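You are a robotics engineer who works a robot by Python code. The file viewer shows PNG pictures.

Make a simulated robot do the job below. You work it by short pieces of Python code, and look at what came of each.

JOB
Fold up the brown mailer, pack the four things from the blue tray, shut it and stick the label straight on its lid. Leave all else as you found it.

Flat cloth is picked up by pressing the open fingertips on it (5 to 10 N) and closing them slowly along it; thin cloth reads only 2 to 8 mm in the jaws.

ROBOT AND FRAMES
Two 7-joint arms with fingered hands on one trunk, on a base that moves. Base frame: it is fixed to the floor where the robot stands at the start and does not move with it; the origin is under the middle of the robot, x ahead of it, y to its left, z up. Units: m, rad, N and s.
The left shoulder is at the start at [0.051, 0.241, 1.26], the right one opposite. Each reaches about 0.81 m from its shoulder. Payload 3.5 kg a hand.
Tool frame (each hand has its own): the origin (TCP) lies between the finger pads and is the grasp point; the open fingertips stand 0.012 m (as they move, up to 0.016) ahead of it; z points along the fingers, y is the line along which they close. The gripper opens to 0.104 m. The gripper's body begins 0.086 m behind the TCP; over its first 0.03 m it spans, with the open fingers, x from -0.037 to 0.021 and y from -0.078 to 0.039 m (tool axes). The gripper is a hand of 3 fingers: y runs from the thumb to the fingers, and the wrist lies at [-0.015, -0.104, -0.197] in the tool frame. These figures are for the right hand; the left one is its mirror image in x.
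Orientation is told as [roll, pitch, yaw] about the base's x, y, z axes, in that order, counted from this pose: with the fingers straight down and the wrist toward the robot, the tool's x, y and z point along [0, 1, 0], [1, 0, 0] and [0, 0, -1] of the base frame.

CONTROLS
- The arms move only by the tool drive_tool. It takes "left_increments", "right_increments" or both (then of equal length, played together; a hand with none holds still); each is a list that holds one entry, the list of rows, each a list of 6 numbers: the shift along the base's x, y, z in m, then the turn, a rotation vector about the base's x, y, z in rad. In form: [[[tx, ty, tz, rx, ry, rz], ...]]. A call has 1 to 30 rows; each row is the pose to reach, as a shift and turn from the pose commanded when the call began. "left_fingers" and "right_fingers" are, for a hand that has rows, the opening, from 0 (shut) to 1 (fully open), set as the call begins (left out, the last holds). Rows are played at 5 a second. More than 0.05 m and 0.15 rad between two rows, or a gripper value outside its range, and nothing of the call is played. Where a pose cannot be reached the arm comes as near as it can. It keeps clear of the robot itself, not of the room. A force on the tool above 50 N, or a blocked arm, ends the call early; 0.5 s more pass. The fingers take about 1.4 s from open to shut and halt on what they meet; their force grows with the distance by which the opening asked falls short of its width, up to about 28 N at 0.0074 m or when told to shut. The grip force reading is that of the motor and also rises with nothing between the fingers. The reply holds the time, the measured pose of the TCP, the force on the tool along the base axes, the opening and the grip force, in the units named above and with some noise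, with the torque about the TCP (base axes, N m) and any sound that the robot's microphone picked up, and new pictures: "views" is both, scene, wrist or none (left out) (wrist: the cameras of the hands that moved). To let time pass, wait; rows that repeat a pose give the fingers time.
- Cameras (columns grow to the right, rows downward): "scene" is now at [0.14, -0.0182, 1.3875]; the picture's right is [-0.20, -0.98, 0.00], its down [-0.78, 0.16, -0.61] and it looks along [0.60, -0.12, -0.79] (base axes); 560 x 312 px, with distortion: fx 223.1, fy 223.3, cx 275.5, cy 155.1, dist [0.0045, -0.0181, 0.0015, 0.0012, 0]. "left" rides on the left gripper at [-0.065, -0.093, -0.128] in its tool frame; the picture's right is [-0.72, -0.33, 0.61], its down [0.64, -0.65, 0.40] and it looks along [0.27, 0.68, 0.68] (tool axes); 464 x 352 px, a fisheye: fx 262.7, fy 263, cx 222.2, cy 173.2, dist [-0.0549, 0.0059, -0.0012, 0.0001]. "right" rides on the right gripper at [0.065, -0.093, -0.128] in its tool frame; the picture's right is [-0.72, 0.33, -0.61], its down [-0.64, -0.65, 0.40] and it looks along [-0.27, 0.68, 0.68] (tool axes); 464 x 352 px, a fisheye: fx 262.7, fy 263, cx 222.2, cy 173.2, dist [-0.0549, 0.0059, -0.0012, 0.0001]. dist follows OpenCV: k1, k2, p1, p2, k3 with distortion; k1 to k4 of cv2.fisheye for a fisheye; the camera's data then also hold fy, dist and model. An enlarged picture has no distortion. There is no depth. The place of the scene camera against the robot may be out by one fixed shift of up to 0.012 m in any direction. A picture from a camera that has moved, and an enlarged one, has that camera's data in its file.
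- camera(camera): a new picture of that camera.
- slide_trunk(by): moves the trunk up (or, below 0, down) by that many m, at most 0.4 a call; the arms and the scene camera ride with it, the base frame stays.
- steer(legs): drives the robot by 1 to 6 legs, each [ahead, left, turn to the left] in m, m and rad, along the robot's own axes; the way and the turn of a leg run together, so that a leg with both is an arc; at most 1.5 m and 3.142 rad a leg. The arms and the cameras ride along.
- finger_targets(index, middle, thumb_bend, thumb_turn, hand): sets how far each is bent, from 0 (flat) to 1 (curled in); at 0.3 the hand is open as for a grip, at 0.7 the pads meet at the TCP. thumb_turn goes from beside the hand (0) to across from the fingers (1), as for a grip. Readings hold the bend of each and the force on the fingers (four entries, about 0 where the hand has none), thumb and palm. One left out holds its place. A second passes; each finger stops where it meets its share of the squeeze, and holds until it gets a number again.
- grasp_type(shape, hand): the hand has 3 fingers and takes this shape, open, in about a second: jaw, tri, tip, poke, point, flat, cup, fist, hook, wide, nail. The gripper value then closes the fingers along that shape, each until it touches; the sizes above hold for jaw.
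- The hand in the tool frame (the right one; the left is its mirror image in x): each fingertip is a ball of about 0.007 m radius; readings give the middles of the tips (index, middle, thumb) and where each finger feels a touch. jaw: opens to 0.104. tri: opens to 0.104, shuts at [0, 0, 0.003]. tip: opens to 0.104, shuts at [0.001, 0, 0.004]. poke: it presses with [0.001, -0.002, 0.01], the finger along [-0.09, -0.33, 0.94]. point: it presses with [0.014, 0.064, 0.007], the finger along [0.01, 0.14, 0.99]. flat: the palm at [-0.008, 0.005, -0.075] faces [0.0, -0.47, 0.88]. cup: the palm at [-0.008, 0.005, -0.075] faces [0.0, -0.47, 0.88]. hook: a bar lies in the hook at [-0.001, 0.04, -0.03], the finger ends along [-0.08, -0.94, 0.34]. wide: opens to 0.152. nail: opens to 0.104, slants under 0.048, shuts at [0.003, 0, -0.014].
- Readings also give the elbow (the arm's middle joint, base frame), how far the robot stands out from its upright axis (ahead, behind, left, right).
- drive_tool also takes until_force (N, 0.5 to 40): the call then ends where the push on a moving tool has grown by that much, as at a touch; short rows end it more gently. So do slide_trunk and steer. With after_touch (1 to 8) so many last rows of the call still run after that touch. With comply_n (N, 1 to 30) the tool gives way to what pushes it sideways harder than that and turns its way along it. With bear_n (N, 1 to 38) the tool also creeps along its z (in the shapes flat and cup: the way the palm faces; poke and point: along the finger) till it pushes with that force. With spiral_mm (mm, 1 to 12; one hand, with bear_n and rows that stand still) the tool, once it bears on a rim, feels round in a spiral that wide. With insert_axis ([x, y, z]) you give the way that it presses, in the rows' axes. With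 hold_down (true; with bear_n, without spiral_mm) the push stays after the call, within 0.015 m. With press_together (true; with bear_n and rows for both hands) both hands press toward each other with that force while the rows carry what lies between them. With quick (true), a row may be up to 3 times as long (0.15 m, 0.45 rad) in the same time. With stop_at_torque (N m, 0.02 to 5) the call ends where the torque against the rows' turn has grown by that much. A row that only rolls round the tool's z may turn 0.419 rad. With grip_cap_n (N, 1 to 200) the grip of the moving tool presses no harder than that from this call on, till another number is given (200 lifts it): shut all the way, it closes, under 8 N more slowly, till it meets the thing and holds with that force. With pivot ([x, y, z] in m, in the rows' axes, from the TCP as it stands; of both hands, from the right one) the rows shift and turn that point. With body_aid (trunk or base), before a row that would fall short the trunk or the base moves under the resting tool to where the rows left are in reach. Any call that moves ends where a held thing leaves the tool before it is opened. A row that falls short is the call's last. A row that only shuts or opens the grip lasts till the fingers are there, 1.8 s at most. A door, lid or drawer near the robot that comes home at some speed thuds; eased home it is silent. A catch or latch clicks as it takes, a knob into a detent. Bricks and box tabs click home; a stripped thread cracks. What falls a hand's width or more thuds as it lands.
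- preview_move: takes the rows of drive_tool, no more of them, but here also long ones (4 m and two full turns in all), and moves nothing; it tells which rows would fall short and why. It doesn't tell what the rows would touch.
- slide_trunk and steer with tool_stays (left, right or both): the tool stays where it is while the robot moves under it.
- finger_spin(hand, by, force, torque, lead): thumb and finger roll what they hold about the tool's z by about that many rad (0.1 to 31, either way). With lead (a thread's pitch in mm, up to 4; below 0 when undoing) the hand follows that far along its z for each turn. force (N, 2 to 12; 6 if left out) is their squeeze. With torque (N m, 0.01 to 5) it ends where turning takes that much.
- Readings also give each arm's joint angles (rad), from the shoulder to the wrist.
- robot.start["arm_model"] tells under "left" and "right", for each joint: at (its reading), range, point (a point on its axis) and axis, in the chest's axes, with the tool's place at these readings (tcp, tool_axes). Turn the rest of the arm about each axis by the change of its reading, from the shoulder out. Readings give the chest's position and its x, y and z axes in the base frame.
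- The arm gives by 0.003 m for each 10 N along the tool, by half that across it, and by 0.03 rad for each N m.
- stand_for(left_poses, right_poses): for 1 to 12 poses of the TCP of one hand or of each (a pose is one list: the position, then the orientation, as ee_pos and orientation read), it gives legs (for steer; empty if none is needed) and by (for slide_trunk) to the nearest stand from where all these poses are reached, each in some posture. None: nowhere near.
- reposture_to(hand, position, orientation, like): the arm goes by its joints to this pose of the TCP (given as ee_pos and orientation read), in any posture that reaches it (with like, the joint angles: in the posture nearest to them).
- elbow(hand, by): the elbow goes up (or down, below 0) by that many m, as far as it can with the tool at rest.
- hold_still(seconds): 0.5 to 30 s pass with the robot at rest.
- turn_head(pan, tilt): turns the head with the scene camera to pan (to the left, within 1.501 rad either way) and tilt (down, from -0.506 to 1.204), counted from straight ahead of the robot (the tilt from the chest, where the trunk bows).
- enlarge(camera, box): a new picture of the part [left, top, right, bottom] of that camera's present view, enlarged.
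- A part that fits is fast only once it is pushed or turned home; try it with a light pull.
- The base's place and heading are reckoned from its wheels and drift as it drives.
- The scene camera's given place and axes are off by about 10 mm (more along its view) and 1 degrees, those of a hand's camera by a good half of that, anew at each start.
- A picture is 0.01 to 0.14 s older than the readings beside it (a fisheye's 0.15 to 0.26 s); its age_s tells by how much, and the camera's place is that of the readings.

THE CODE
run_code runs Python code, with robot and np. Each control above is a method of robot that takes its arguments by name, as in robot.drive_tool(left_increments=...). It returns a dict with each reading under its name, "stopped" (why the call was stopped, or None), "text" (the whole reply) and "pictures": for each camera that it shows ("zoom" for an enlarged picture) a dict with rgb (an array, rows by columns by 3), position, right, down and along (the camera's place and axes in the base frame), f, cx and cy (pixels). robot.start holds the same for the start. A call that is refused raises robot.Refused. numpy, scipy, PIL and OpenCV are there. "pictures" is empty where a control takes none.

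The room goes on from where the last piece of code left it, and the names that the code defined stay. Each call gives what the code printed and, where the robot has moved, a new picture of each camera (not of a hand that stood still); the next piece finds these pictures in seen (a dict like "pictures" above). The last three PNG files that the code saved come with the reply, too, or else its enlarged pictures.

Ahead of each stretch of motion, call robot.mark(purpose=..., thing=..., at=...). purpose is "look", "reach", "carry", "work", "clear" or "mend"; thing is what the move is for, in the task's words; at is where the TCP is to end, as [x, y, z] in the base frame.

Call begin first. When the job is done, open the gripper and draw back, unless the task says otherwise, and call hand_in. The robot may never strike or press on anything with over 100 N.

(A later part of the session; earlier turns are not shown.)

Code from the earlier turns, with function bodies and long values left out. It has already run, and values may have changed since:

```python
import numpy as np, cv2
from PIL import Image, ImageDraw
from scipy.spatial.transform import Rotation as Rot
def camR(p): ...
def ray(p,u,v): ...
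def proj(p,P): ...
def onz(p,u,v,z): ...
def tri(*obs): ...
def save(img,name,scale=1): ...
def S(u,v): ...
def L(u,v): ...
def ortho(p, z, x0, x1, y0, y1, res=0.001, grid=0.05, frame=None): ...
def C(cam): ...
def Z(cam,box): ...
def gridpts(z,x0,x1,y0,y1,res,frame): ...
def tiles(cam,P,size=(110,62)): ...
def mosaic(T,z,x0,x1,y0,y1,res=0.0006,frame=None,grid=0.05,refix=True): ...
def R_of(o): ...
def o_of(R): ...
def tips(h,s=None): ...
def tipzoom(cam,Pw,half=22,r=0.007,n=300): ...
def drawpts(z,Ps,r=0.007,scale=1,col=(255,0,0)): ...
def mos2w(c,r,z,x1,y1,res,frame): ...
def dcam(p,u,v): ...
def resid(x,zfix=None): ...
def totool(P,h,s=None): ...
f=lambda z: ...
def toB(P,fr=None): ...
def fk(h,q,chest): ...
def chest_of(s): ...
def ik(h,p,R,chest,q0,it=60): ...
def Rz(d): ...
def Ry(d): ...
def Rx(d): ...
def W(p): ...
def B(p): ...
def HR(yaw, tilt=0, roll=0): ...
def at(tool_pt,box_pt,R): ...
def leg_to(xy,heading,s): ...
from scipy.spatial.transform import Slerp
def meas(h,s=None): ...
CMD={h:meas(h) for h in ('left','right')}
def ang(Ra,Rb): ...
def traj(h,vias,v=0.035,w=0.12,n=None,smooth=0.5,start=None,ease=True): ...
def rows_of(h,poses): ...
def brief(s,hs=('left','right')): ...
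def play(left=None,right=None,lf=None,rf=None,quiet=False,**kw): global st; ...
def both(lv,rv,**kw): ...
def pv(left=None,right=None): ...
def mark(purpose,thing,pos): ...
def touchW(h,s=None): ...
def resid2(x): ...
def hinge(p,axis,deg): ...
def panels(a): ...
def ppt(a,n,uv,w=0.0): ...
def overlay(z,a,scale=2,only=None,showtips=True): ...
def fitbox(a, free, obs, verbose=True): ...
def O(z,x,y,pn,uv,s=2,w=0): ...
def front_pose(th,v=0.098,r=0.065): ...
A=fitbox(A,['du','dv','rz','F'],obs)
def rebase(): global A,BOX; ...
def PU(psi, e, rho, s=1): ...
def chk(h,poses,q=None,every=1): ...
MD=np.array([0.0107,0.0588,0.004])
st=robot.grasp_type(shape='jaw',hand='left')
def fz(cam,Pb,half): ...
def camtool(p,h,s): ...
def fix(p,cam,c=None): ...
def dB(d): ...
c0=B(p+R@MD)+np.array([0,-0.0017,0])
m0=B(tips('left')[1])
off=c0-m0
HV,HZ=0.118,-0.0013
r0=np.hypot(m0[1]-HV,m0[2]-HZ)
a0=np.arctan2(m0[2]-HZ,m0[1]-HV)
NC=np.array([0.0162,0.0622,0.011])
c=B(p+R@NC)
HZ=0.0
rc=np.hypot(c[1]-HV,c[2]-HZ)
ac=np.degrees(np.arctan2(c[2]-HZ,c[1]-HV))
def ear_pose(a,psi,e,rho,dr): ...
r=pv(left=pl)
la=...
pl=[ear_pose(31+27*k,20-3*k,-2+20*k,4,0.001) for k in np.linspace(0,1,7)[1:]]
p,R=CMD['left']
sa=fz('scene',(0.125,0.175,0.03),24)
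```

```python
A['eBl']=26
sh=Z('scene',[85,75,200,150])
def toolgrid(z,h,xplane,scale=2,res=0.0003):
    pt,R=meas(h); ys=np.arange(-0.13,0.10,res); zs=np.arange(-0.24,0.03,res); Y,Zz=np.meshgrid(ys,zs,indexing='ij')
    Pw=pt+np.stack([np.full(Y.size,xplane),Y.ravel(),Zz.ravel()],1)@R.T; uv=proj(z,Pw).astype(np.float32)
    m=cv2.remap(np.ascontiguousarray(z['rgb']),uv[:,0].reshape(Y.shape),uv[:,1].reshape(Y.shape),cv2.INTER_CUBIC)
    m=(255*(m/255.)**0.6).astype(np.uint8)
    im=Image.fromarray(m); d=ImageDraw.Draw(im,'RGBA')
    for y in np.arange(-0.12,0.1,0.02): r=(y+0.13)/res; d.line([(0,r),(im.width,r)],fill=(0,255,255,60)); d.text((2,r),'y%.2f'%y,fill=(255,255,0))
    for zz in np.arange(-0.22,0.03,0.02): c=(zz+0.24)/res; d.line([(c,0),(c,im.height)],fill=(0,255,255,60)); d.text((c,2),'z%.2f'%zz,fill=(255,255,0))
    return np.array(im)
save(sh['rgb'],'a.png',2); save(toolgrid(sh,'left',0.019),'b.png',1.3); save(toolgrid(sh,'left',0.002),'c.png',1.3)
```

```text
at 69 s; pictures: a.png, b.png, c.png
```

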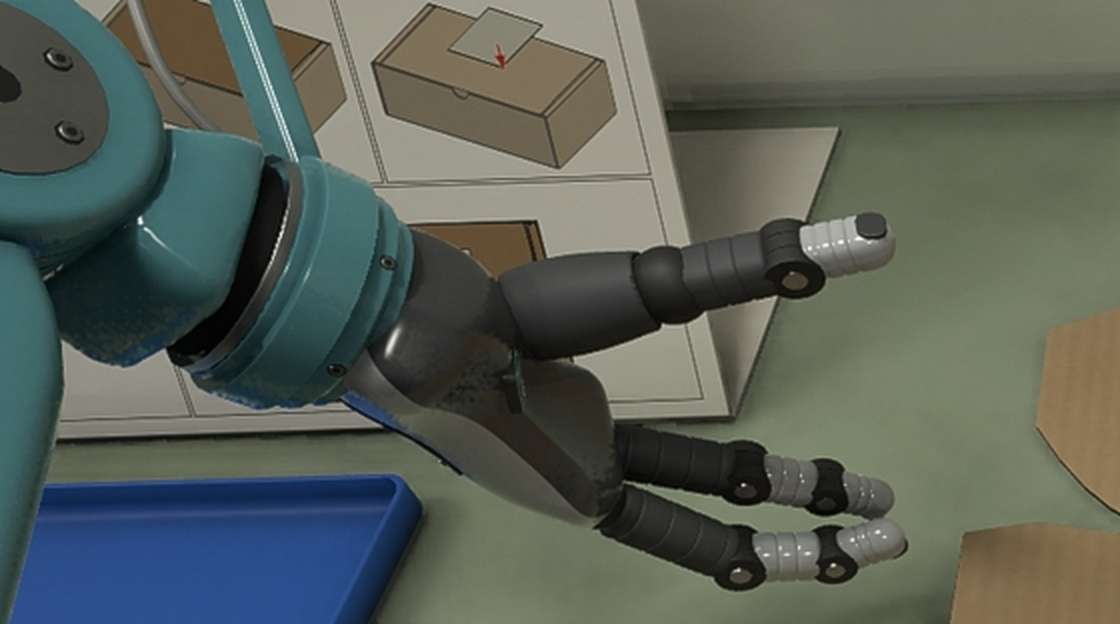

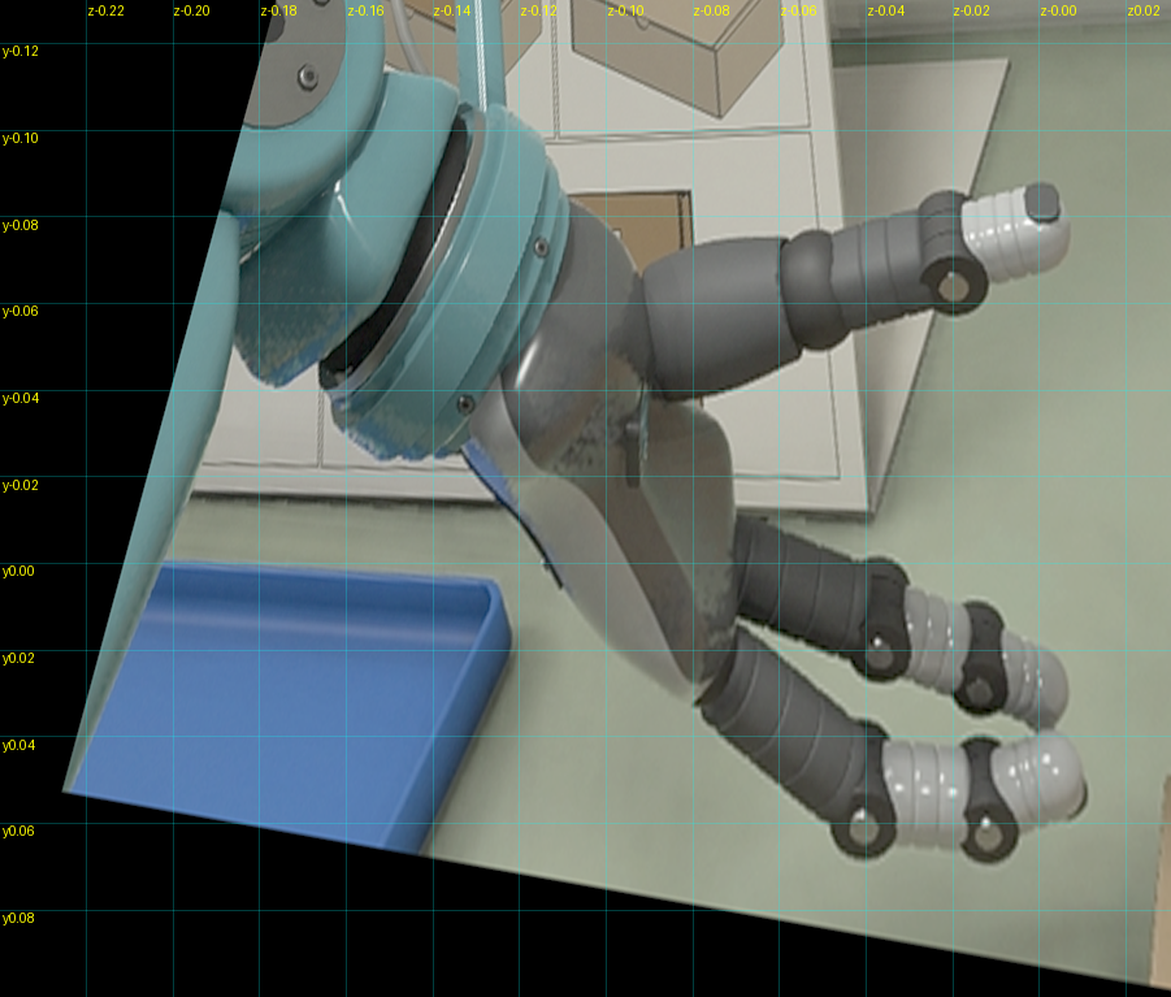

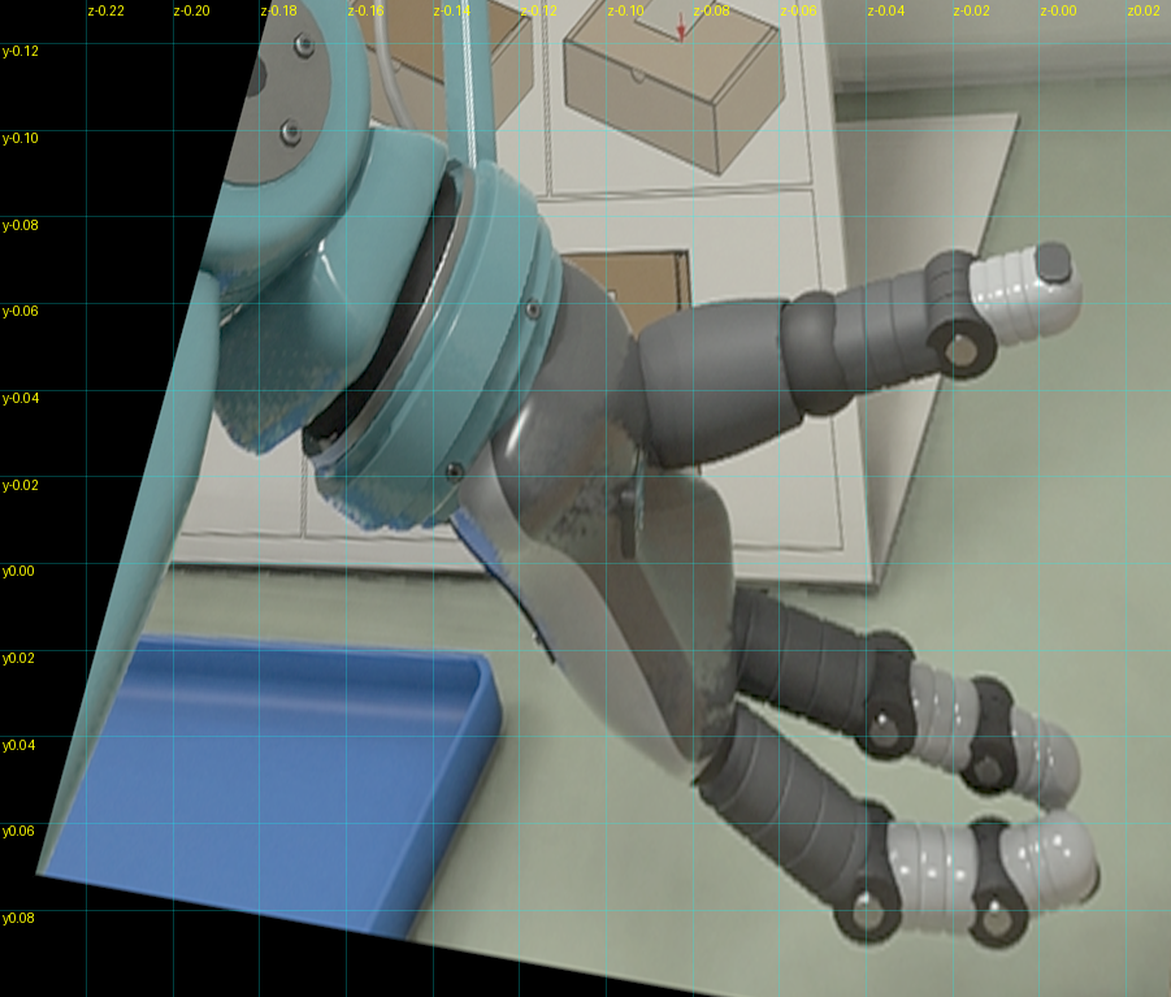

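```python
HOPEN=dict(i=[(-.012,.026,-.079),(-.009,.0417,-.037),(-.007,.049,-.0135),(-.0056,.0573,.002)],m=[(.015,.026,-.079),(.013,.0645,-.040),(.0115,.0655,-.012),(.0107,.0588,.004)],t=[(-.006,-.040,-.092),(-.003,-.047,-.050),(0,-.054,-.018),(0,-.0586,.0025)])
HSHUT=dict(i=[(-.012,.026,-.079),(-.009,.023,-.034),(-.007,.015,-.011),(-.006,.007,.004)],m=[(.015,.026,-.079),(.013,.037,-.026),(.0115,.021,-.004),(.011,.007,.004)],t=[(-.006,-.040,-.092),(-.003,-.029,-.051),(0,-.016,-.017),(0,-.008,.003)])
HNAIL=dict(i=[(-.012,.026,-.079),(-.007,.052,-.042),(-.003,.043,-.021),(-.001,.028,-.014)],m=[(.015,.026,-.079),(.012,.030,-.025),(.010,.004,-.029),(.0087,-.003,-.046)],t=[(-.006,-.040,-.092),(-.004,-.054,-.055),(-.002,-.048,-.025),(-.0026,-.0287,-.015)])
def spheres(h,g):
    J=HNAIL if g=='nail' else {k:(1-g)*np.array(HSHUT[k])+g*np.array(HOPEN[k]) for k in HOPEN}
    out=[]
    for k,rad in (('i',(.009,.0082,.0072,.007)),('m',(.009,.0082,.0072,.007)),('t',(.016,.013,.009,.0073))):
        P_=np.array(J[k])
        for j,nm in enumerate(('prox','mid','dist')):
            for t in np.linspace(0,1,5)[:-1]: out.append((k+'_'+nm,P_[j]*(1-t)+P_[j+1]*t,rad[j]*(1-t)+rad[j+1]*t))
        out.append((k+'_tip',P_[3],rad[3]))
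    for t in np.linspace(0,1,6):
        for x in (-.010,.004,.016): out.append(('palm',np.array([x+.004*t,.018-.063*t,-.087-.040*t]),.013+.008*t))
    for a_ in np.linspace(0,2*np.pi,12,endpoint=False):
        out.append(('flange',np.array([.012,-.060,-.140])+.028*(np.cos(a_)*np.array([1,0,0])+np.sin(a_)*np.array([0,.8,-.6])),.016))
    out.append(('wrist',np.array([.015,-.104,-.197]),.066)); out.append(('cam',np.array([-.068,-.100,-.135]),.024))
    for t in (.3,.6): out.append(('cam',np.array([-.068,-.100,-.135])*(1-t)+np.array([-.015,-.07,-.14])*t,.010))
    nm=[o[0] for o in out]; Pt=np.array([o[1] for o in out]); rd=np.array([o[2] for o in out])
    if h=='right': Pt=Pt*[-1,1,1]
    return np.array(nm),Pt,rd
def dist_poly(Q,pts):
    a=pts[:,:2]; b=np.roll(a,-1,0); q=Q[:,None,:2]; ab=b-a
    t=np.clip(((q-a)*ab).sum(-1)/(ab*ab).sum(-1),0,1); d=np.linalg.norm(q-a-t[...,None]*ab,axis=-1).min(1)
    cr=((a[:,1]>q[...,1])!=(b[:,1]>q[...,1]))&(q[...,0]<ab[:,0]*(q[...,1]-a[:,1])/np.where(ab[:,1]==0,1e-12,ab[:,1])+a[:,0])
    d=np.where(cr.sum(1)%2==1,0,d); return np.hypot(d,np.maximum(abs(Q[:,2]+.0015)-.0015,0))
def clear(h,pose,g,a,thr=0.006,other=None,label=''):
    nm,Pt,rd=spheres(h,g); Q=B(pose[0]+Pt@pose[1].T); res={}
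    def put(pn,d):
        for n_ in set(nm[d<thr]): res[n_+'|'+pn]=round(float(d[nm==n_].min())*1000)
    for pn,(T,pts) in panels(a).items():
        if pn.startswith('slot'): continue
        put(pn,dist_poly((Q-T[:3,3])@T[:3,:3],pts)-rd)
    put('table',Q[:,2]+0.003-rd)
    if other:
        n2,P2,r2=spheres(other[0],other[2]); Q2=B(other[1][0]+P2@other[1][1].T)
        put('OTHER',(np.linalg.norm(Q[:,None]-Q2[None],axis=-1)-r2[None]).min(1)-rd-0.01)
    print(label,dict(sorted(res.items(),key=lambda kv:kv[1]))); return res
def tipt(h,g,k): nm,Pt,rd=spheres(h,g); return Pt[list(nm).index(k+'_tip')]
G=0.5; MDg=tipt('left',G,'m'); print(MDg)
A['dv']=-0.002
def back_pose(th,v=0.113):
    r=np.interp(th,[0,15,50,130],[0.048,0.049,0.060,0.062]); R=PU(np.interp(th,[10,90],[12,4]),np.interp(th,[10,90,130],[20,14,16]),np.interp(th,[10,60,90,130],[0,45,65,75]))
    return at(MDg,ppt({**A,'B':th},'B',(0.079+r,v),-0.0102),R),R
Re=PU(12,20,0)
ent=[(at(MDg,(0.120,0.212,0.03),Re),Re),(at(MDg,(0.121,0.200,0.013),Re),Re),(at(MDg,(0.124,0.16,0.0115),Re),Re),(at(MDg,(0.126,0.13,0.0115),Re),Re)]
for p_ in ent: clear('left',p_,G,A)
for th in (25,45,70,90,110,130): clear('left',back_pose(th),G,{**A,'B':th,'eBl':26 if th<95 else 5},label=th,other=('right',meas('right'),1.0))
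for th in (110,120,130): clear('right',meas('right'),1.0,{**A,'B':th},label=('R',th),thr=0.003)
chk('left',ent+[back_pose(t) for t in (25,45,70,90,110,130)]);
```

```text
[0.0108 0.0329 0.004 ]
 {}
 {'m_mid|table': 3, 'm_dist|table': 3}
 {'m_tip|eBl': -2, 'i_dist|eBl': -1, 'i_tip|eBl': -1, 'm_dist|eBl': 1, 'i_mid|eBl': 1, 'm_mid|table': 2, 'm_dist|table': 2}
 {'i_prox|eBl': -8, 'i_mid|eBl': -8, 'm_dist|eBl': -7, 'm_prox|eBl': -6, 'i_dist|eBl': -4, 'i_tip|eBl': -3, 'm_tip|eBl': -2, 'm_mid|eBl': -2, 'm_mid|table': 2, 'm_dist|table': 2}
25 {'m_prox|eBl': -7, 'palm|eBl': -6, 'm_tip|B': 0, 'i_dist|B': 0, 'i_dist|eBl': 0, 'm_dist|B': 1, 'i_prox|eBl': 1, 'i_mid|eBl': 1, 'i_tip|B': 3, 'm_dist|eBl': 3, 'm_mid|table': 3, 'm_dist|table': 3, 'm_tip|eBl': 4, 'i_tip|eBl': 4, 'i_dist|Wl': 5, 'i_tip|L': 6, 'i_dist|L': 6}
45 {'palm|eBl': -1, 'i_mid|Wl': -1, 'm_tip|B': 0, 'm_prox|eBl': 0, 'i_dist|Wl': 0, 'i_dist|B': 1, 'm_dist|B': 2, 'i_dist|eBl': 2, 'i_dist|L': 3, 'm_dist|eBl': 3, 'i_tip|B': 4, 'i_tip|L': 4, 'm_tip|eBl': 4, 'i_mid|eBl': 4, 'i_tip|Wl': 4}
70 {'m_tip|B': 0, 'i_mid|Wl': 0, 'm_dist|B': 2, 'i_dist|Wl': 2, 'm_dist|eBl': 3, 'i_dist|B': 4, 'm_tip|eBl': 4, 'i_prox|Wl': 4, 'i_tip|B': 5, 'i_tip|L': 5, 'i_dist|L': 5, 'i_dist|eBl': 5, 'i_tip|Wl': 5}
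90 {'m_tip|B': 0, 'm_dist|B': 2, 'm_tip|eBl': 4, 'm_dist|eBl': 4, 'i_mid|Wl': 5, 'i_dist|Wl': 6}
110 {'m_tip|B': 0, 'm_dist|B': 2, 'm_dist|eBl': 3, 'm_tip|eBl': 4}
130 {'t_prox|Wl': -7, 't_mid|Wl': -1, 'm_tip|B': 0, 'm_dist|B': 2, 'm_dist|eBl': 3, 'm_tip|eBl': 4}
('R', 110) {'wrist|Wr': -29, 'wrist|L': -22, 'wrist|T': -18, 'flange|L': -4, 'i_tip|base': -1, 't_tip|base': -1, 'flange|Wr': 1, 'm_tip|base': 2, 'i_tip|table': 2, 't_tip|table': 2, 'i_dist|base': 3}
('R', 120) {'wrist|Wr': -48, 'wrist|L': -37, 'wrist|T': -32, 'palm|L': -16, 'flange|Wr': -16, 'flange|L': -12, 'i_tip|base': -1, 't_tip|base': -1, 'm_tip|base': 2, 'i_tip|table': 2, 't_tip|table': 2, 'i_dist|base': 3}
('R', 130) {'palm|L': -21, 'wrist|Wr': -21, 'flange|L': -16, 'flange|Wr': -16, 'wrist|L': -14, 'wrist|T': -11, 'm_prox|L': -9, 't_prox|L': -2, 'i_tip|base': -1, 't_tip|base': -1, 'm_tip|base': 2, 'i_tip|table': 2, 't_tip|table': 2, 'i_dist|base': 3}
0 0.0000 [ 1.01  0.23 -0.29  0.78  0.94 -1.52  1.74] elb [-0.19  0.33  0.24] wr [0.086 0.35  0.228] cam [0.177 0.307 0.193]
1 0.0000 [ 1.01  0.2  -0.3   0.72  0.92 -1.47  1.71] elb [-0.19  0.32  0.24] wr [0.087 0.338 0.211] cam [0.178 0.295 0.176]
2 0.0001 [ 1.    0.14 -0.32  0.74  0.9  -1.44  1.78] elb [-0.19  0.3   0.24] wr [0.09  0.298 0.209] cam [0.181 0.255 0.175]
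3 0.0000 [ 1.    0.09 -0.34  0.74  0.87 -1.42  1.82] elb [-0.19  0.28  0.24] wr [0.092 0.268 0.209] cam [0.183 0.225 0.175]
4 0.0000 [ 0.87  0.1  -0.37  0.97  0.85 -1.32  1.73] elb [-0.21  0.29  0.21] wr [0.068 0.249 0.203] cam [0.159 0.197 0.188]
5 0.0000 [ 0.72  0.18 -0.37  1.25  0.87 -1.2   1.55] elb [-0.25  0.31  0.18] wr [0.029 0.256 0.204] cam [0.113 0.192 0.213]
6 0.0000 [ 0.55  0.26 -0.35  1.47  0.97 -1.01  1.24] elb [-0.29  0.33  0.15] wr [-0.02   0.271  0.185] cam [0.047 0.196 0.22 ]
7 0.0000 [ 0.43  0.31 -0.33  1.54  1.13 -0.87  0.94] elb [-0.32  0.34  0.14] wr [-0.051  0.284  0.161] cam [-0.001  0.204  0.21 ]
8 0.0000 [ 0.35  0.33 -0.32  1.63  1.15 -0.82  0.86] elb [-0.35  0.34  0.13] wr [-0.077  0.285  0.153] cam [-0.033  0.202  0.204]
9 0.0000 [ 0.26  0.36 -0.32  1.68  1.19 -0.75  0.72] elb [-0.37  0.35  0.13] wr [-0.1    0.286  0.138] cam [-0.063  0.201  0.19 ]
at 69 s; pictures: none, as the robot has not moved
```

```python
def back_pose(th,v=0.113):
    r=np.interp(th,[0,15,70,100,130],[0.048,0.048,0.055,0.060,0.061]); R=PU(np.interp(th,[10,90],[12,4]),np.interp(th,[10,90,130],[20,14,16]),np.interp(th,[10,60,90,130],[0,45,65,78]))
    return at(MDg,ppt({**A,'B':th},'B',(0.079+r,v),-0.0102),R),R
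ent=[(at(MDg,(0.119,0.222,0.045),Re),Re),(at(MDg,(0.119,0.214,0.02),Re),Re),(at(MDg,(0.121,0.200,0.0125),Re),Re)]
mark('work','brown mailer back wall',back_pose(125)[0])
# the jaw half closes on the way down
pa=traj('left',ent,v=0.014,smooth=0.3,ease=False)
pb=traj('left',[(at(MDg,(0.124,0.16,0.0115),Re),Re),(at(MDg,(0.125,0.135,0.0115),Re),Re),(at(MDg,(0.125,0.120,0.0125),Re),Re)],v=0.014,smooth=0.3,start=ent[-1],ease=False)
print(len(pa),len(pb),B(CMD['left'][0]+CMD['left'][1]@MDg))
play(left=pa+pb,lf=G)
sa=fz('scene',(0.125,0.14,0.03),36); save(overlay(sa,{**A,'B':15}),'a.png')
```

```text
7 6 [0.1169 0.1939 0.0812]
t 72.3 stopped: None
  left tcpB [0.1387 0.1202 0.0446] err [ 0.0015  0.0052 -0.0002] 0.017 F [0.4 6.9 5.7] w 0.0515 g 0.0 ff [0.0, 10.1, 0.1, 0.0, 0.6, 0.1]
     tipsB [[0.1433, 0.1303, 0.0122], [0.1259, 0.1257, 0.0128], [0.1418, 0.1056, 0.0753]]
  right tcpB [ 0.0096 -0.0382  0.0093] err [ 0.0008 -0.0012  0.0096] 0.011 F [-2.7  0.  29.8] w 0.0938 g 0.0 ff [2.3, 6.0, 0.1, 0.1, 21.8, 0.0]
     tipsB [[0.0047, 0.0217, 0.0061], [0.0218, 0.0207, 0.0088], [0.0093, -0.0974, 0.0086]]
   | left_touch: [-, [0.0149, 0.0313, 0.0113], [0.0038, -0.0299, -0.0026]]
   | right_touch: [[0.0077, 0.0602, 0.0069], [-0.0075, 0.0622, 0.0113], [0.0034, -0.0662, 0.0074]]
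   | left joints allow a turn about the tool's z of: [1.396, -0.175]
at 72 s; pictures: scene, left, a.png
```

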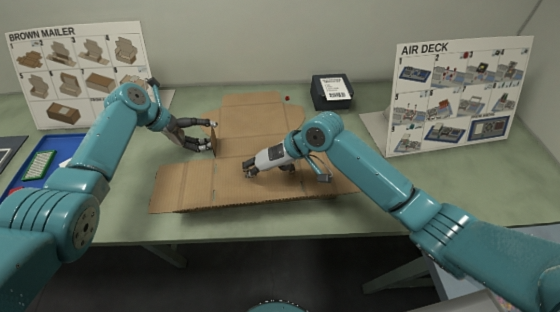

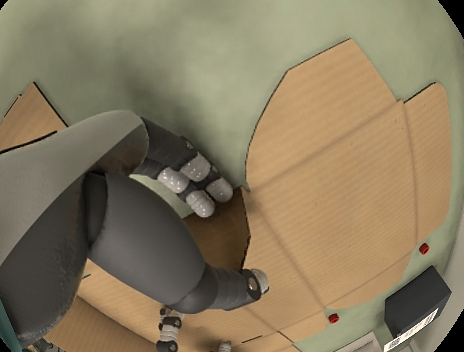

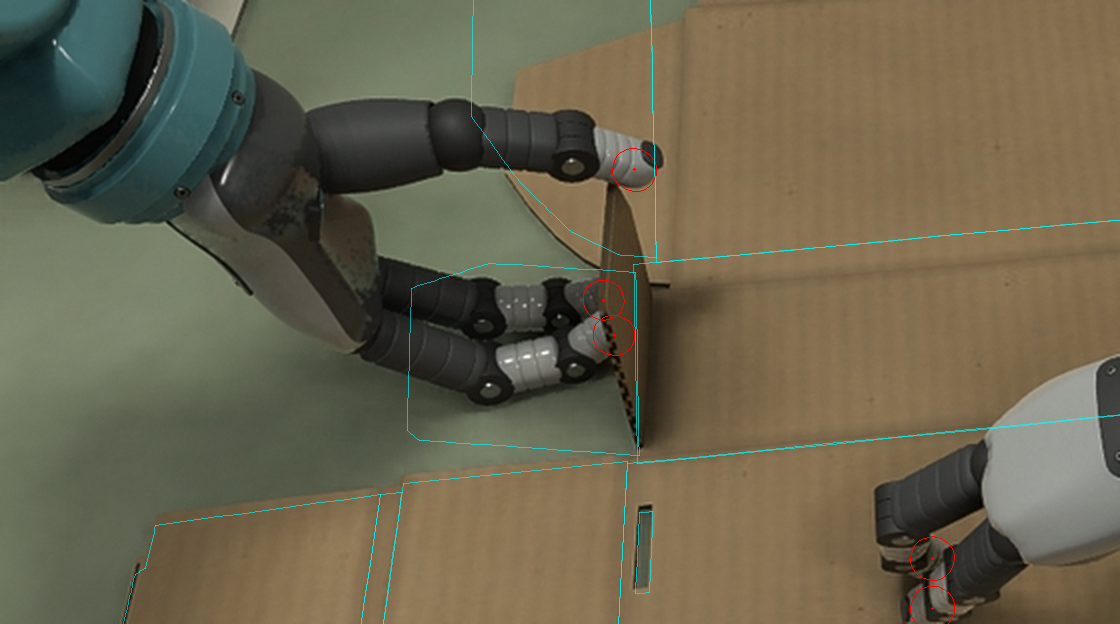

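```python
A['dv']=-0.002
def earB_pose(b,r=0.058,u=0.117):
    R=PU(14,np.interp(b,[90,135,165],[22,42,55]),6)
    return at(MDg,ppt({**A,'eBl':b},'eBl',(u,0.1205+r),-0.011),R),R
vs=[earB_pose(88,0.03,0.122),earB_pose(92,0.05,0.119)]+[earB_pose(b) for b in (100,110,120)]
more=[earB_pose(b) for b in np.arange(123,166,3)]
for b in (100,135,165): clear('left',earB_pose(b),G,{**A,'eBl':b},other=('right',meas('right'),1.0),label=b)
chk('left',vs+more,every=6)
mark('work','brown mailer left back ear',more[-1][0])
play(left=traj('left',vs,v=0.016,smooth=0.3))
play(left=more,until_force=3.0)
c=B(tips('left')[1]); print('ear angle about',np.degrees(np.arctan2(c[2],c[1]-0.1185)+np.arcsin(0.0095/np.hypot(c[2],c[1]-0.1185))))
sa=fz('scene',(0.125,0.11,0.03),36); save(overlay(sa,{**A,'eBl':135}),'a.png')
```

```text
100 {'m_tip|eBl': 1, 'm_dist|eBl': 4, 'i_tip|eBl': 5}
135 {'m_tip|eBl': 1, 'm_dist|eBl': 4, 'i_tip|eBl': 5}
165 {'m_tip|eBl': 1, 'm_dist|eBl': 3, 'i_tip|eBl': 4}
0 0.0002 [ 0.9   0.12 -0.35  1.02  0.8  -1.45  1.92] elb [-0.21  0.29  0.21] wr [0.071 0.256 0.23 ] cam [0.165 0.215 0.201]
6 0.0002 [ 1.03 -0.   -0.53  1.    0.6  -1.61  2.15] elb [-0.18  0.25  0.24] wr [0.081 0.16  0.283] cam [0.172 0.129 0.238]
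12 0.0000 [ 1.11 -0.1  -0.62  0.83  0.52 -1.6   2.18] elb [-0.17  0.22  0.26] wr [0.089 0.114 0.28 ] cam [0.178 0.089 0.228]
18 0.0001 [ 1.23 -0.24 -0.68  0.51  0.45 -1.52  2.19] elb [-0.16  0.18  0.3 ] wr [0.097 0.071 0.269] cam [0.184 0.053 0.211]
19 0.0002 [ 1.26 -0.27 -0.69  0.41  0.45 -1.48  2.18] elb [-0.16  0.17  0.31] wr [0.098 0.064 0.266] cam [0.185 0.048 0.208]
t 74.1 stopped: None
  left tcpB [0.1278 0.0835 0.0826] err [-0.0003 -0.0004 -0.0011] 0.003 F [0.4 1.3 1.1] w 0.0517 g 0.0 ff [0.0, 0.8, 0.1, 0.0, 0.0, 0.1]
     tipsB [[0.1334, 0.1016, 0.0541], [0.1162, 0.0961, 0.054], [0.1299, 0.0614, 0.1085]]
  right tcpB [ 0.0096 -0.0383  0.0093] err [ 0.0008 -0.0013  0.0096] 0.005 F [-2.5  0.9 29.7] w 0.0937 g 0.1 ff [2.7, 4.6, 0.0, 0.1, 23.0, 0.1]
     tipsB [[0.0045, 0.0216, 0.0063], [0.0215, 0.0206, 0.0089], [0.0096, -0.0975, 0.0084]]
   | left_touch: [-, [0.0166, 0.0302, 0.0121], -]
   | right_touch: [[0.007, 0.0598, 0.0076], [-0.0066, 0.0623, 0.0113], [0.0031, -0.066, 0.0075]]
   | left joints allow a turn about the tool's z of: [1.745, -0.524]
t 77.7 stopped: None
  left tcpB [0.1301 0.0432 0.045 ] err [-0.0001  0.0011 -0.0008] 0.002 F [-0.1 -0.3  0.5] w 0.0528 g 0.0 ff [0.0, 0.6, 0.1, 0.0, 0.1, 0.1]
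     tipsB [[0.1337, 0.0697, 0.0236], [0.1154, 0.0669, 0.023], [0.134, 0.0139, 0.062]]
  right tcpB [ 0.0095 -0.0383  0.0093] err [ 0.0007 -0.0013  0.0096] 0.009 F [-2.5  1.2 29.8] w 0.0941 g 0.0 ff [2.2, 5.8, 0.1, 0.1, 23.0, 0.1]
     tipsB [[0.0046, 0.0216, 0.0063], [0.0216, 0.0206, 0.0089], [0.0093, -0.0974, 0.0084]]
   | left_touch: [-, [0.016, 0.0322, 0.011], -]
   | right_touch: [[0.0078, 0.0594, 0.0074], [-0.0068, 0.0616, 0.0108], [0.0033, -0.0652, 0.0069]]
   | left joints allow a turn about the tool's z of: [2.967, 0.0]
ear angle about 165.65363384803197
at 78 s; pictures: scene, left, a.png
```

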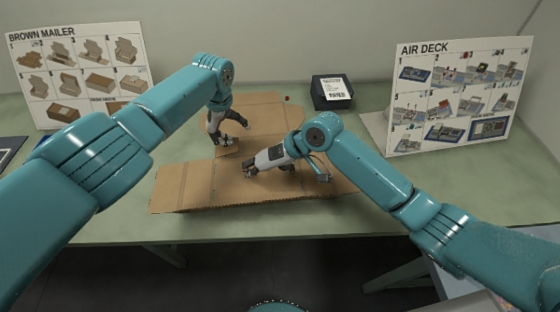

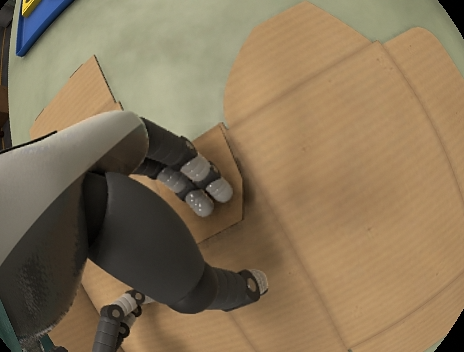

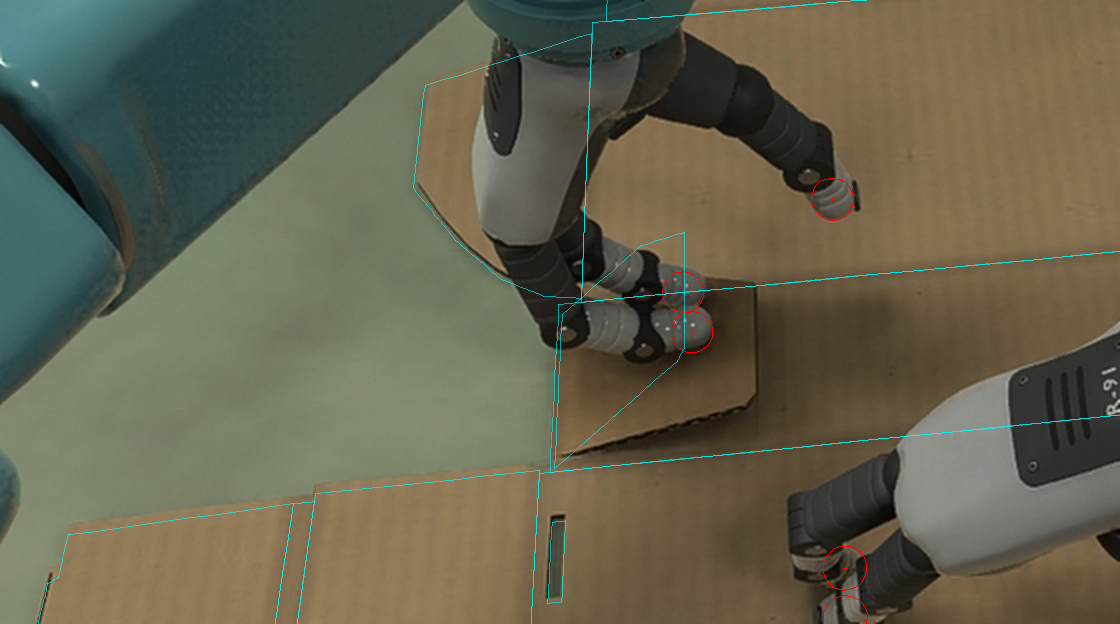

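```python
GT=0.6; THg=tipt('left',GT,'t')
def earF_pose(b,r=0.059,h=0.047,F=None,side='l'):
    F=np.interp(b,[0,40,90,130,165],[72,75,69,66,63]) if F is None else F
    s=1 if side=='l' else -1
    R=HR(s*np.interp(b,[0,90,165],[-15,5,18]),np.interp(b,[0,60,165],[30,22,2]))
    a={**A,'F':F,'eF'+side:b}
    return (at(THg*[s,1,1],ppt(a,'eF'+side,(-0.079-h,s*(0.1205+r)),-0.0103),R),R),a
A['eBl']=86
for b in (0,30,60,90,120,145,165):
    po,a=earF_pose(b); clear('left',po,GT,a,other=('right',meas('right'),1.0),label=(b,B(po[0]+po[1]@THg).round(3)))
p,R=CMD['left']; po0,_=earF_pose(0)
pre=(po0[0]+dB((-0.022,0.003,0.035)),po0[1])
sl=Slerp([0,1],Rot.from_matrix([R,pre[1]])); print(np.degrees(ang(R,pre[1])))
vs=[(p+dB((0,0.005,0.05)),sl(0.06).as_matrix()),(W((0.09,0.09,0.14)),sl(0.25).as_matrix()),(W((-0.02,0.16,0.145)),sl(0.7).as_matrix()),pre]
pl=traj('left',vs,v=0.03,w=0.14,smooth=1.0)
for po in pl[2::3]: clear('left',po,GT,A,other=('right',meas('right'),1.0),thr=0.012)
chk('left',pl,every=5); pv(left=pl)
```

```text
(0, array([-0.102,  0.178,  0.041])) {'t_tip|eFl': 0, 't_dist|eFl': 1}
(30, array([-0.071,  0.174,  0.05 ])) {'t_tip|eFl': 0, 't_dist|eFl': 1, 't_mid|eFl': 5}
(60, array([-0.049,  0.156,  0.057])) {'t_dist|eFl': 0, 't_tip|eFl': 0, 't_mid|eFl': 1}
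(90, array([-0.041,  0.128,  0.064])) {'t_dist|eFl': -2, 't_tip|eFl': 0, 't_mid|eFl': 1}
(120, array([-0.046,  0.097,  0.064])) {'t_dist|eFl': 0, 't_tip|eFl': 0, 't_mid|eFl': 4}
(145, array([-0.062,  0.075,  0.059])) {'t_tip|eFl': 0, 't_dist|eFl': 1}
(165, array([-0.079,  0.064,  0.051])) {'t_tip|eFl': 0, 't_dist|eFl': 2}
123.61647540024624
 {}
 {}
 {}
 {}
 {}
 {}
0 0.0000 [ 1.32 -0.17 -1.09  0.54  0.84 -1.49  2.27] elb [-0.15  0.19  0.31] wr [0.095 0.064 0.279] cam [0.182 0.046 0.222]
5 0.0000 [ 1.3   0.26 -1.24  1.53  0.72 -1.74  2.23] elb [-0.16  0.32  0.3 ] wr [-0.008  0.089  0.344] cam [0.077 0.043 0.301]
10 0.0000 [ 1.3   0.62 -1.48  2.16  0.41 -1.65  2.02] elb [-0.2   0.42  0.31] wr [-0.14   0.146  0.314] cam [-0.076  0.07   0.275]
15 0.0000 [ 1.22  0.92 -1.86  2.45 -0.26 -1.35  1.76] elb [-0.27  0.49  0.31] wr [-0.247  0.214  0.241] cam [-0.215  0.125  0.192]
17 0.0000 [ 1.18  1.   -1.97  2.45 -0.5  -1.22  1.71] elb [-0.3   0.5   0.31] wr [-0.272  0.236  0.216] cam [-0.25   0.147  0.161]
PREVIEW 18 rows: every row is in reach
left fingertips at the last pose, as now bent (base frame): [[0.585, 0.078, 0.912], [0.583, 0.095, 0.912], [0.526, 0.079, 0.879]]
at 80 s; pictures: scene
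```

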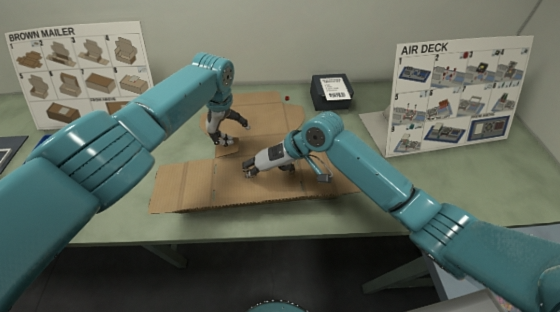

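```python
mark('reach','brown mailer left front ear',pre[0])
play(left=pl,lf=GT); print(st['left_joint angles'],B(st['left_elbow']))
sa=fz('scene',(0.03,0.1,0.03),60); save(overlay(sa,A),'a.png')
la=Z('left',[150,60,400,310]); save(overlay(la,A),'b.png')
```

```text
t 84.2 stopped: None
  left tcpB [-0.0928  0.1728  0.0955] err [ 0.0005  0.0005 -0.0016] 0.004 F [-1.4 -0.2  0.7] w 0.0629 g 0.0 ff [0.0, 0.1, 0.0, 0.0, 0.0, 0.0]
     tipsB [[-0.0602, 0.1581, 0.1111], [-0.0552, 0.1734, 0.1113], [-0.1233, 0.1825, 0.0732]]
  right tcpB [ 0.0096 -0.0382  0.0093] err [ 0.0008 -0.0012  0.0096] 0.007 F [-2.2  1.1 30.3] w 0.0936 g 0.1 ff [2.7, 5.5, 0.0, 0.0, 21.9, 0.0]
     tipsB [[0.0046, 0.0217, 0.0063], [0.0216, 0.0207, 0.0089], [0.0095, -0.0974, 0.0084]]
   | right_touch: [[0.0082, 0.0599, 0.0073], [-0.0075, 0.0615, 0.0117], [0.0021, -0.0662, 0.0079]]
   | left joints allow a turn about the tool's z of: [1.396, -1.745]
[1.216, 0.997, -2.016, 2.45, -0.517, -1.227, 1.737] [-0.2918  0.4987  0.3104]
at 85 s; pictures: scene, left, a.png, b.png
```

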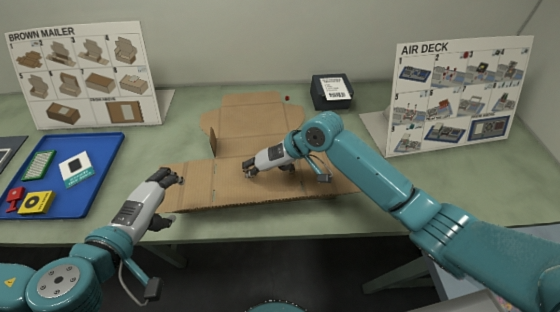

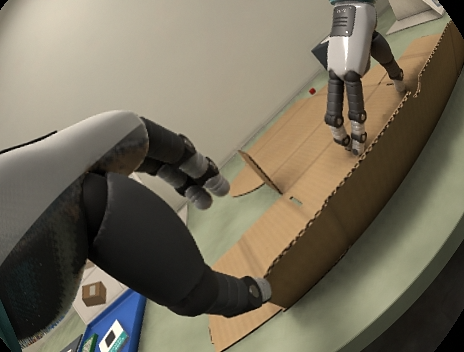

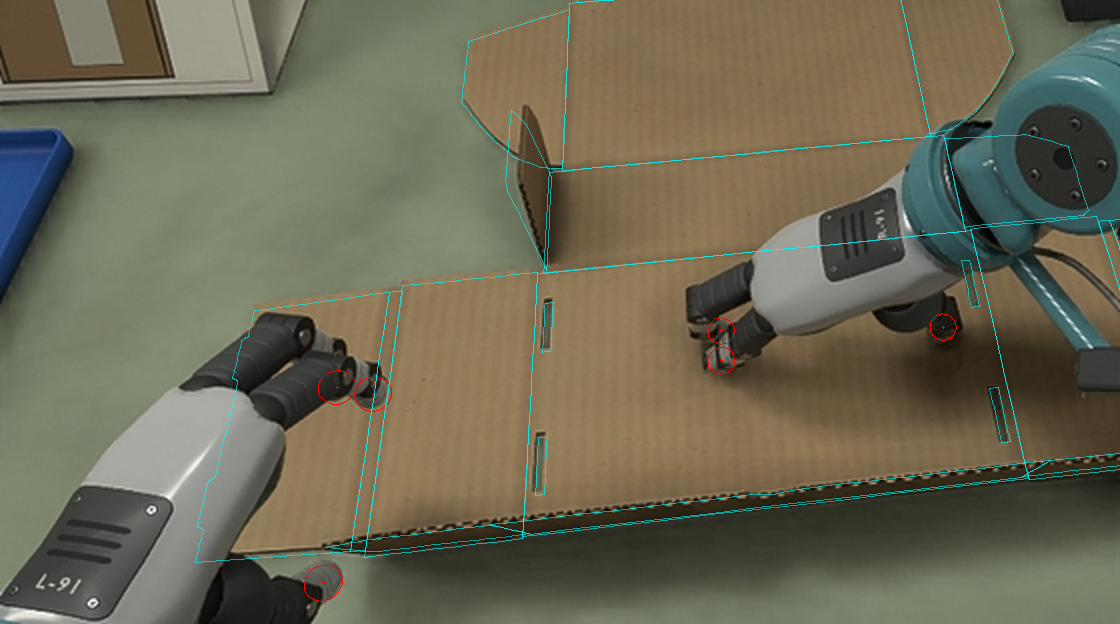

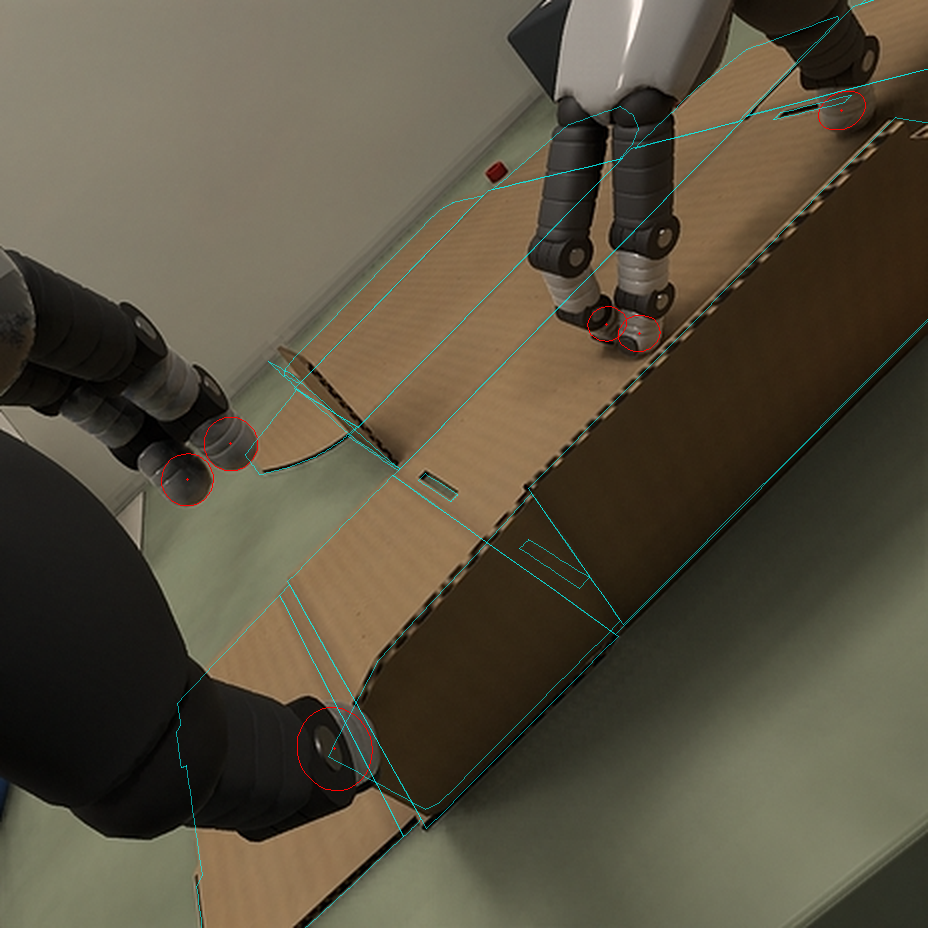

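```python
A['eBl']=92
po0,_=earF_pose(0)
vs=[(po0[0]+dB((-0.012,0.001,0.008)),po0[1])]+[earF_pose(b)[0] for b in (0,15,30,45,60,75,90,105,120,135,150,162)]
pl=traj('left',vs,v=0.016,smooth=0.3); chk('left',pl,every=6)
mark('work','brown mailer left front ear',vs[-1][0])
play(left=pl)
sa=fz('scene',(-0.06,0.1,0.03),40); save(overlay(sa,earF_pose(162)[1]),'a.png')
ra=Z('right',[100,0,300,150]); save(overlay(ra,earF_pose(162)[1]),'b.png')
```

```text
0 0.0001 [ 1.21  0.98 -2.02  2.43 -0.52 -1.22  1.74] elb [-0.29  0.5   0.31] wr [-0.269  0.235  0.208] cam [-0.247  0.146  0.154]
6 0.0000 [ 1.28  0.72 -1.86  2.19 -0.1  -1.36  1.74] elb [-0.23  0.44  0.3 ] wr [-0.188  0.18   0.216] cam [-0.155  0.098  0.156]
12 0.0000 [ 1.24  0.33 -1.65  1.95  0.4  -1.72  1.81] elb [-0.18  0.34  0.27] wr [-0.151  0.061  0.25 ] cam [-0.113 -0.011  0.182]
13 0.0001 [ 1.22  0.32 -1.64  1.95  0.41 -1.74  1.83] elb [-0.18  0.34  0.27] wr [-0.152  0.057  0.25 ] cam [-0.114 -0.015  0.181]
t 88.2 stopped: None
  left tcpB [-0.0403  0.0777  0.0556] err [-0.0005  0.0011 -0.0015] 0.004 F [ 0.5 -0.8 -0.7] w 0.0619 g 0.1 ff [0.0, 0.0, 0.0, 0.0, 0.6, 0.1]
     tipsB [[-0.0019, 0.0836, 0.0531], [-0.0058, 0.0992, 0.0529], [-0.0771, 0.0644, 0.0514]]
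  right tcpB [ 0.0096 -0.0383  0.0093] err [ 0.0008 -0.0013  0.0096] 0.007 F [-3.   0.5 29.9] w 0.094 g 0.1 ff [2.0, 6.7, 0.0, 0.1, 21.6, 0.0]
     tipsB [[0.0042, 0.0226, 0.0068], [0.0215, 0.0206, 0.009], [0.0096, -0.0975, 0.0083]]
   | left_touch: [-, -, [-0.0049, -0.048, 0.004]]
   | right_touch: [[0.008, 0.0599, 0.0068], [-0.0069, 0.062, 0.0098], [0.0032, -0.0659, 0.0072]]
   | left joints allow a turn about the tool's z of: [1.571, -1.396]
at 89 s; pictures: scene, left, a.png, b.png
```

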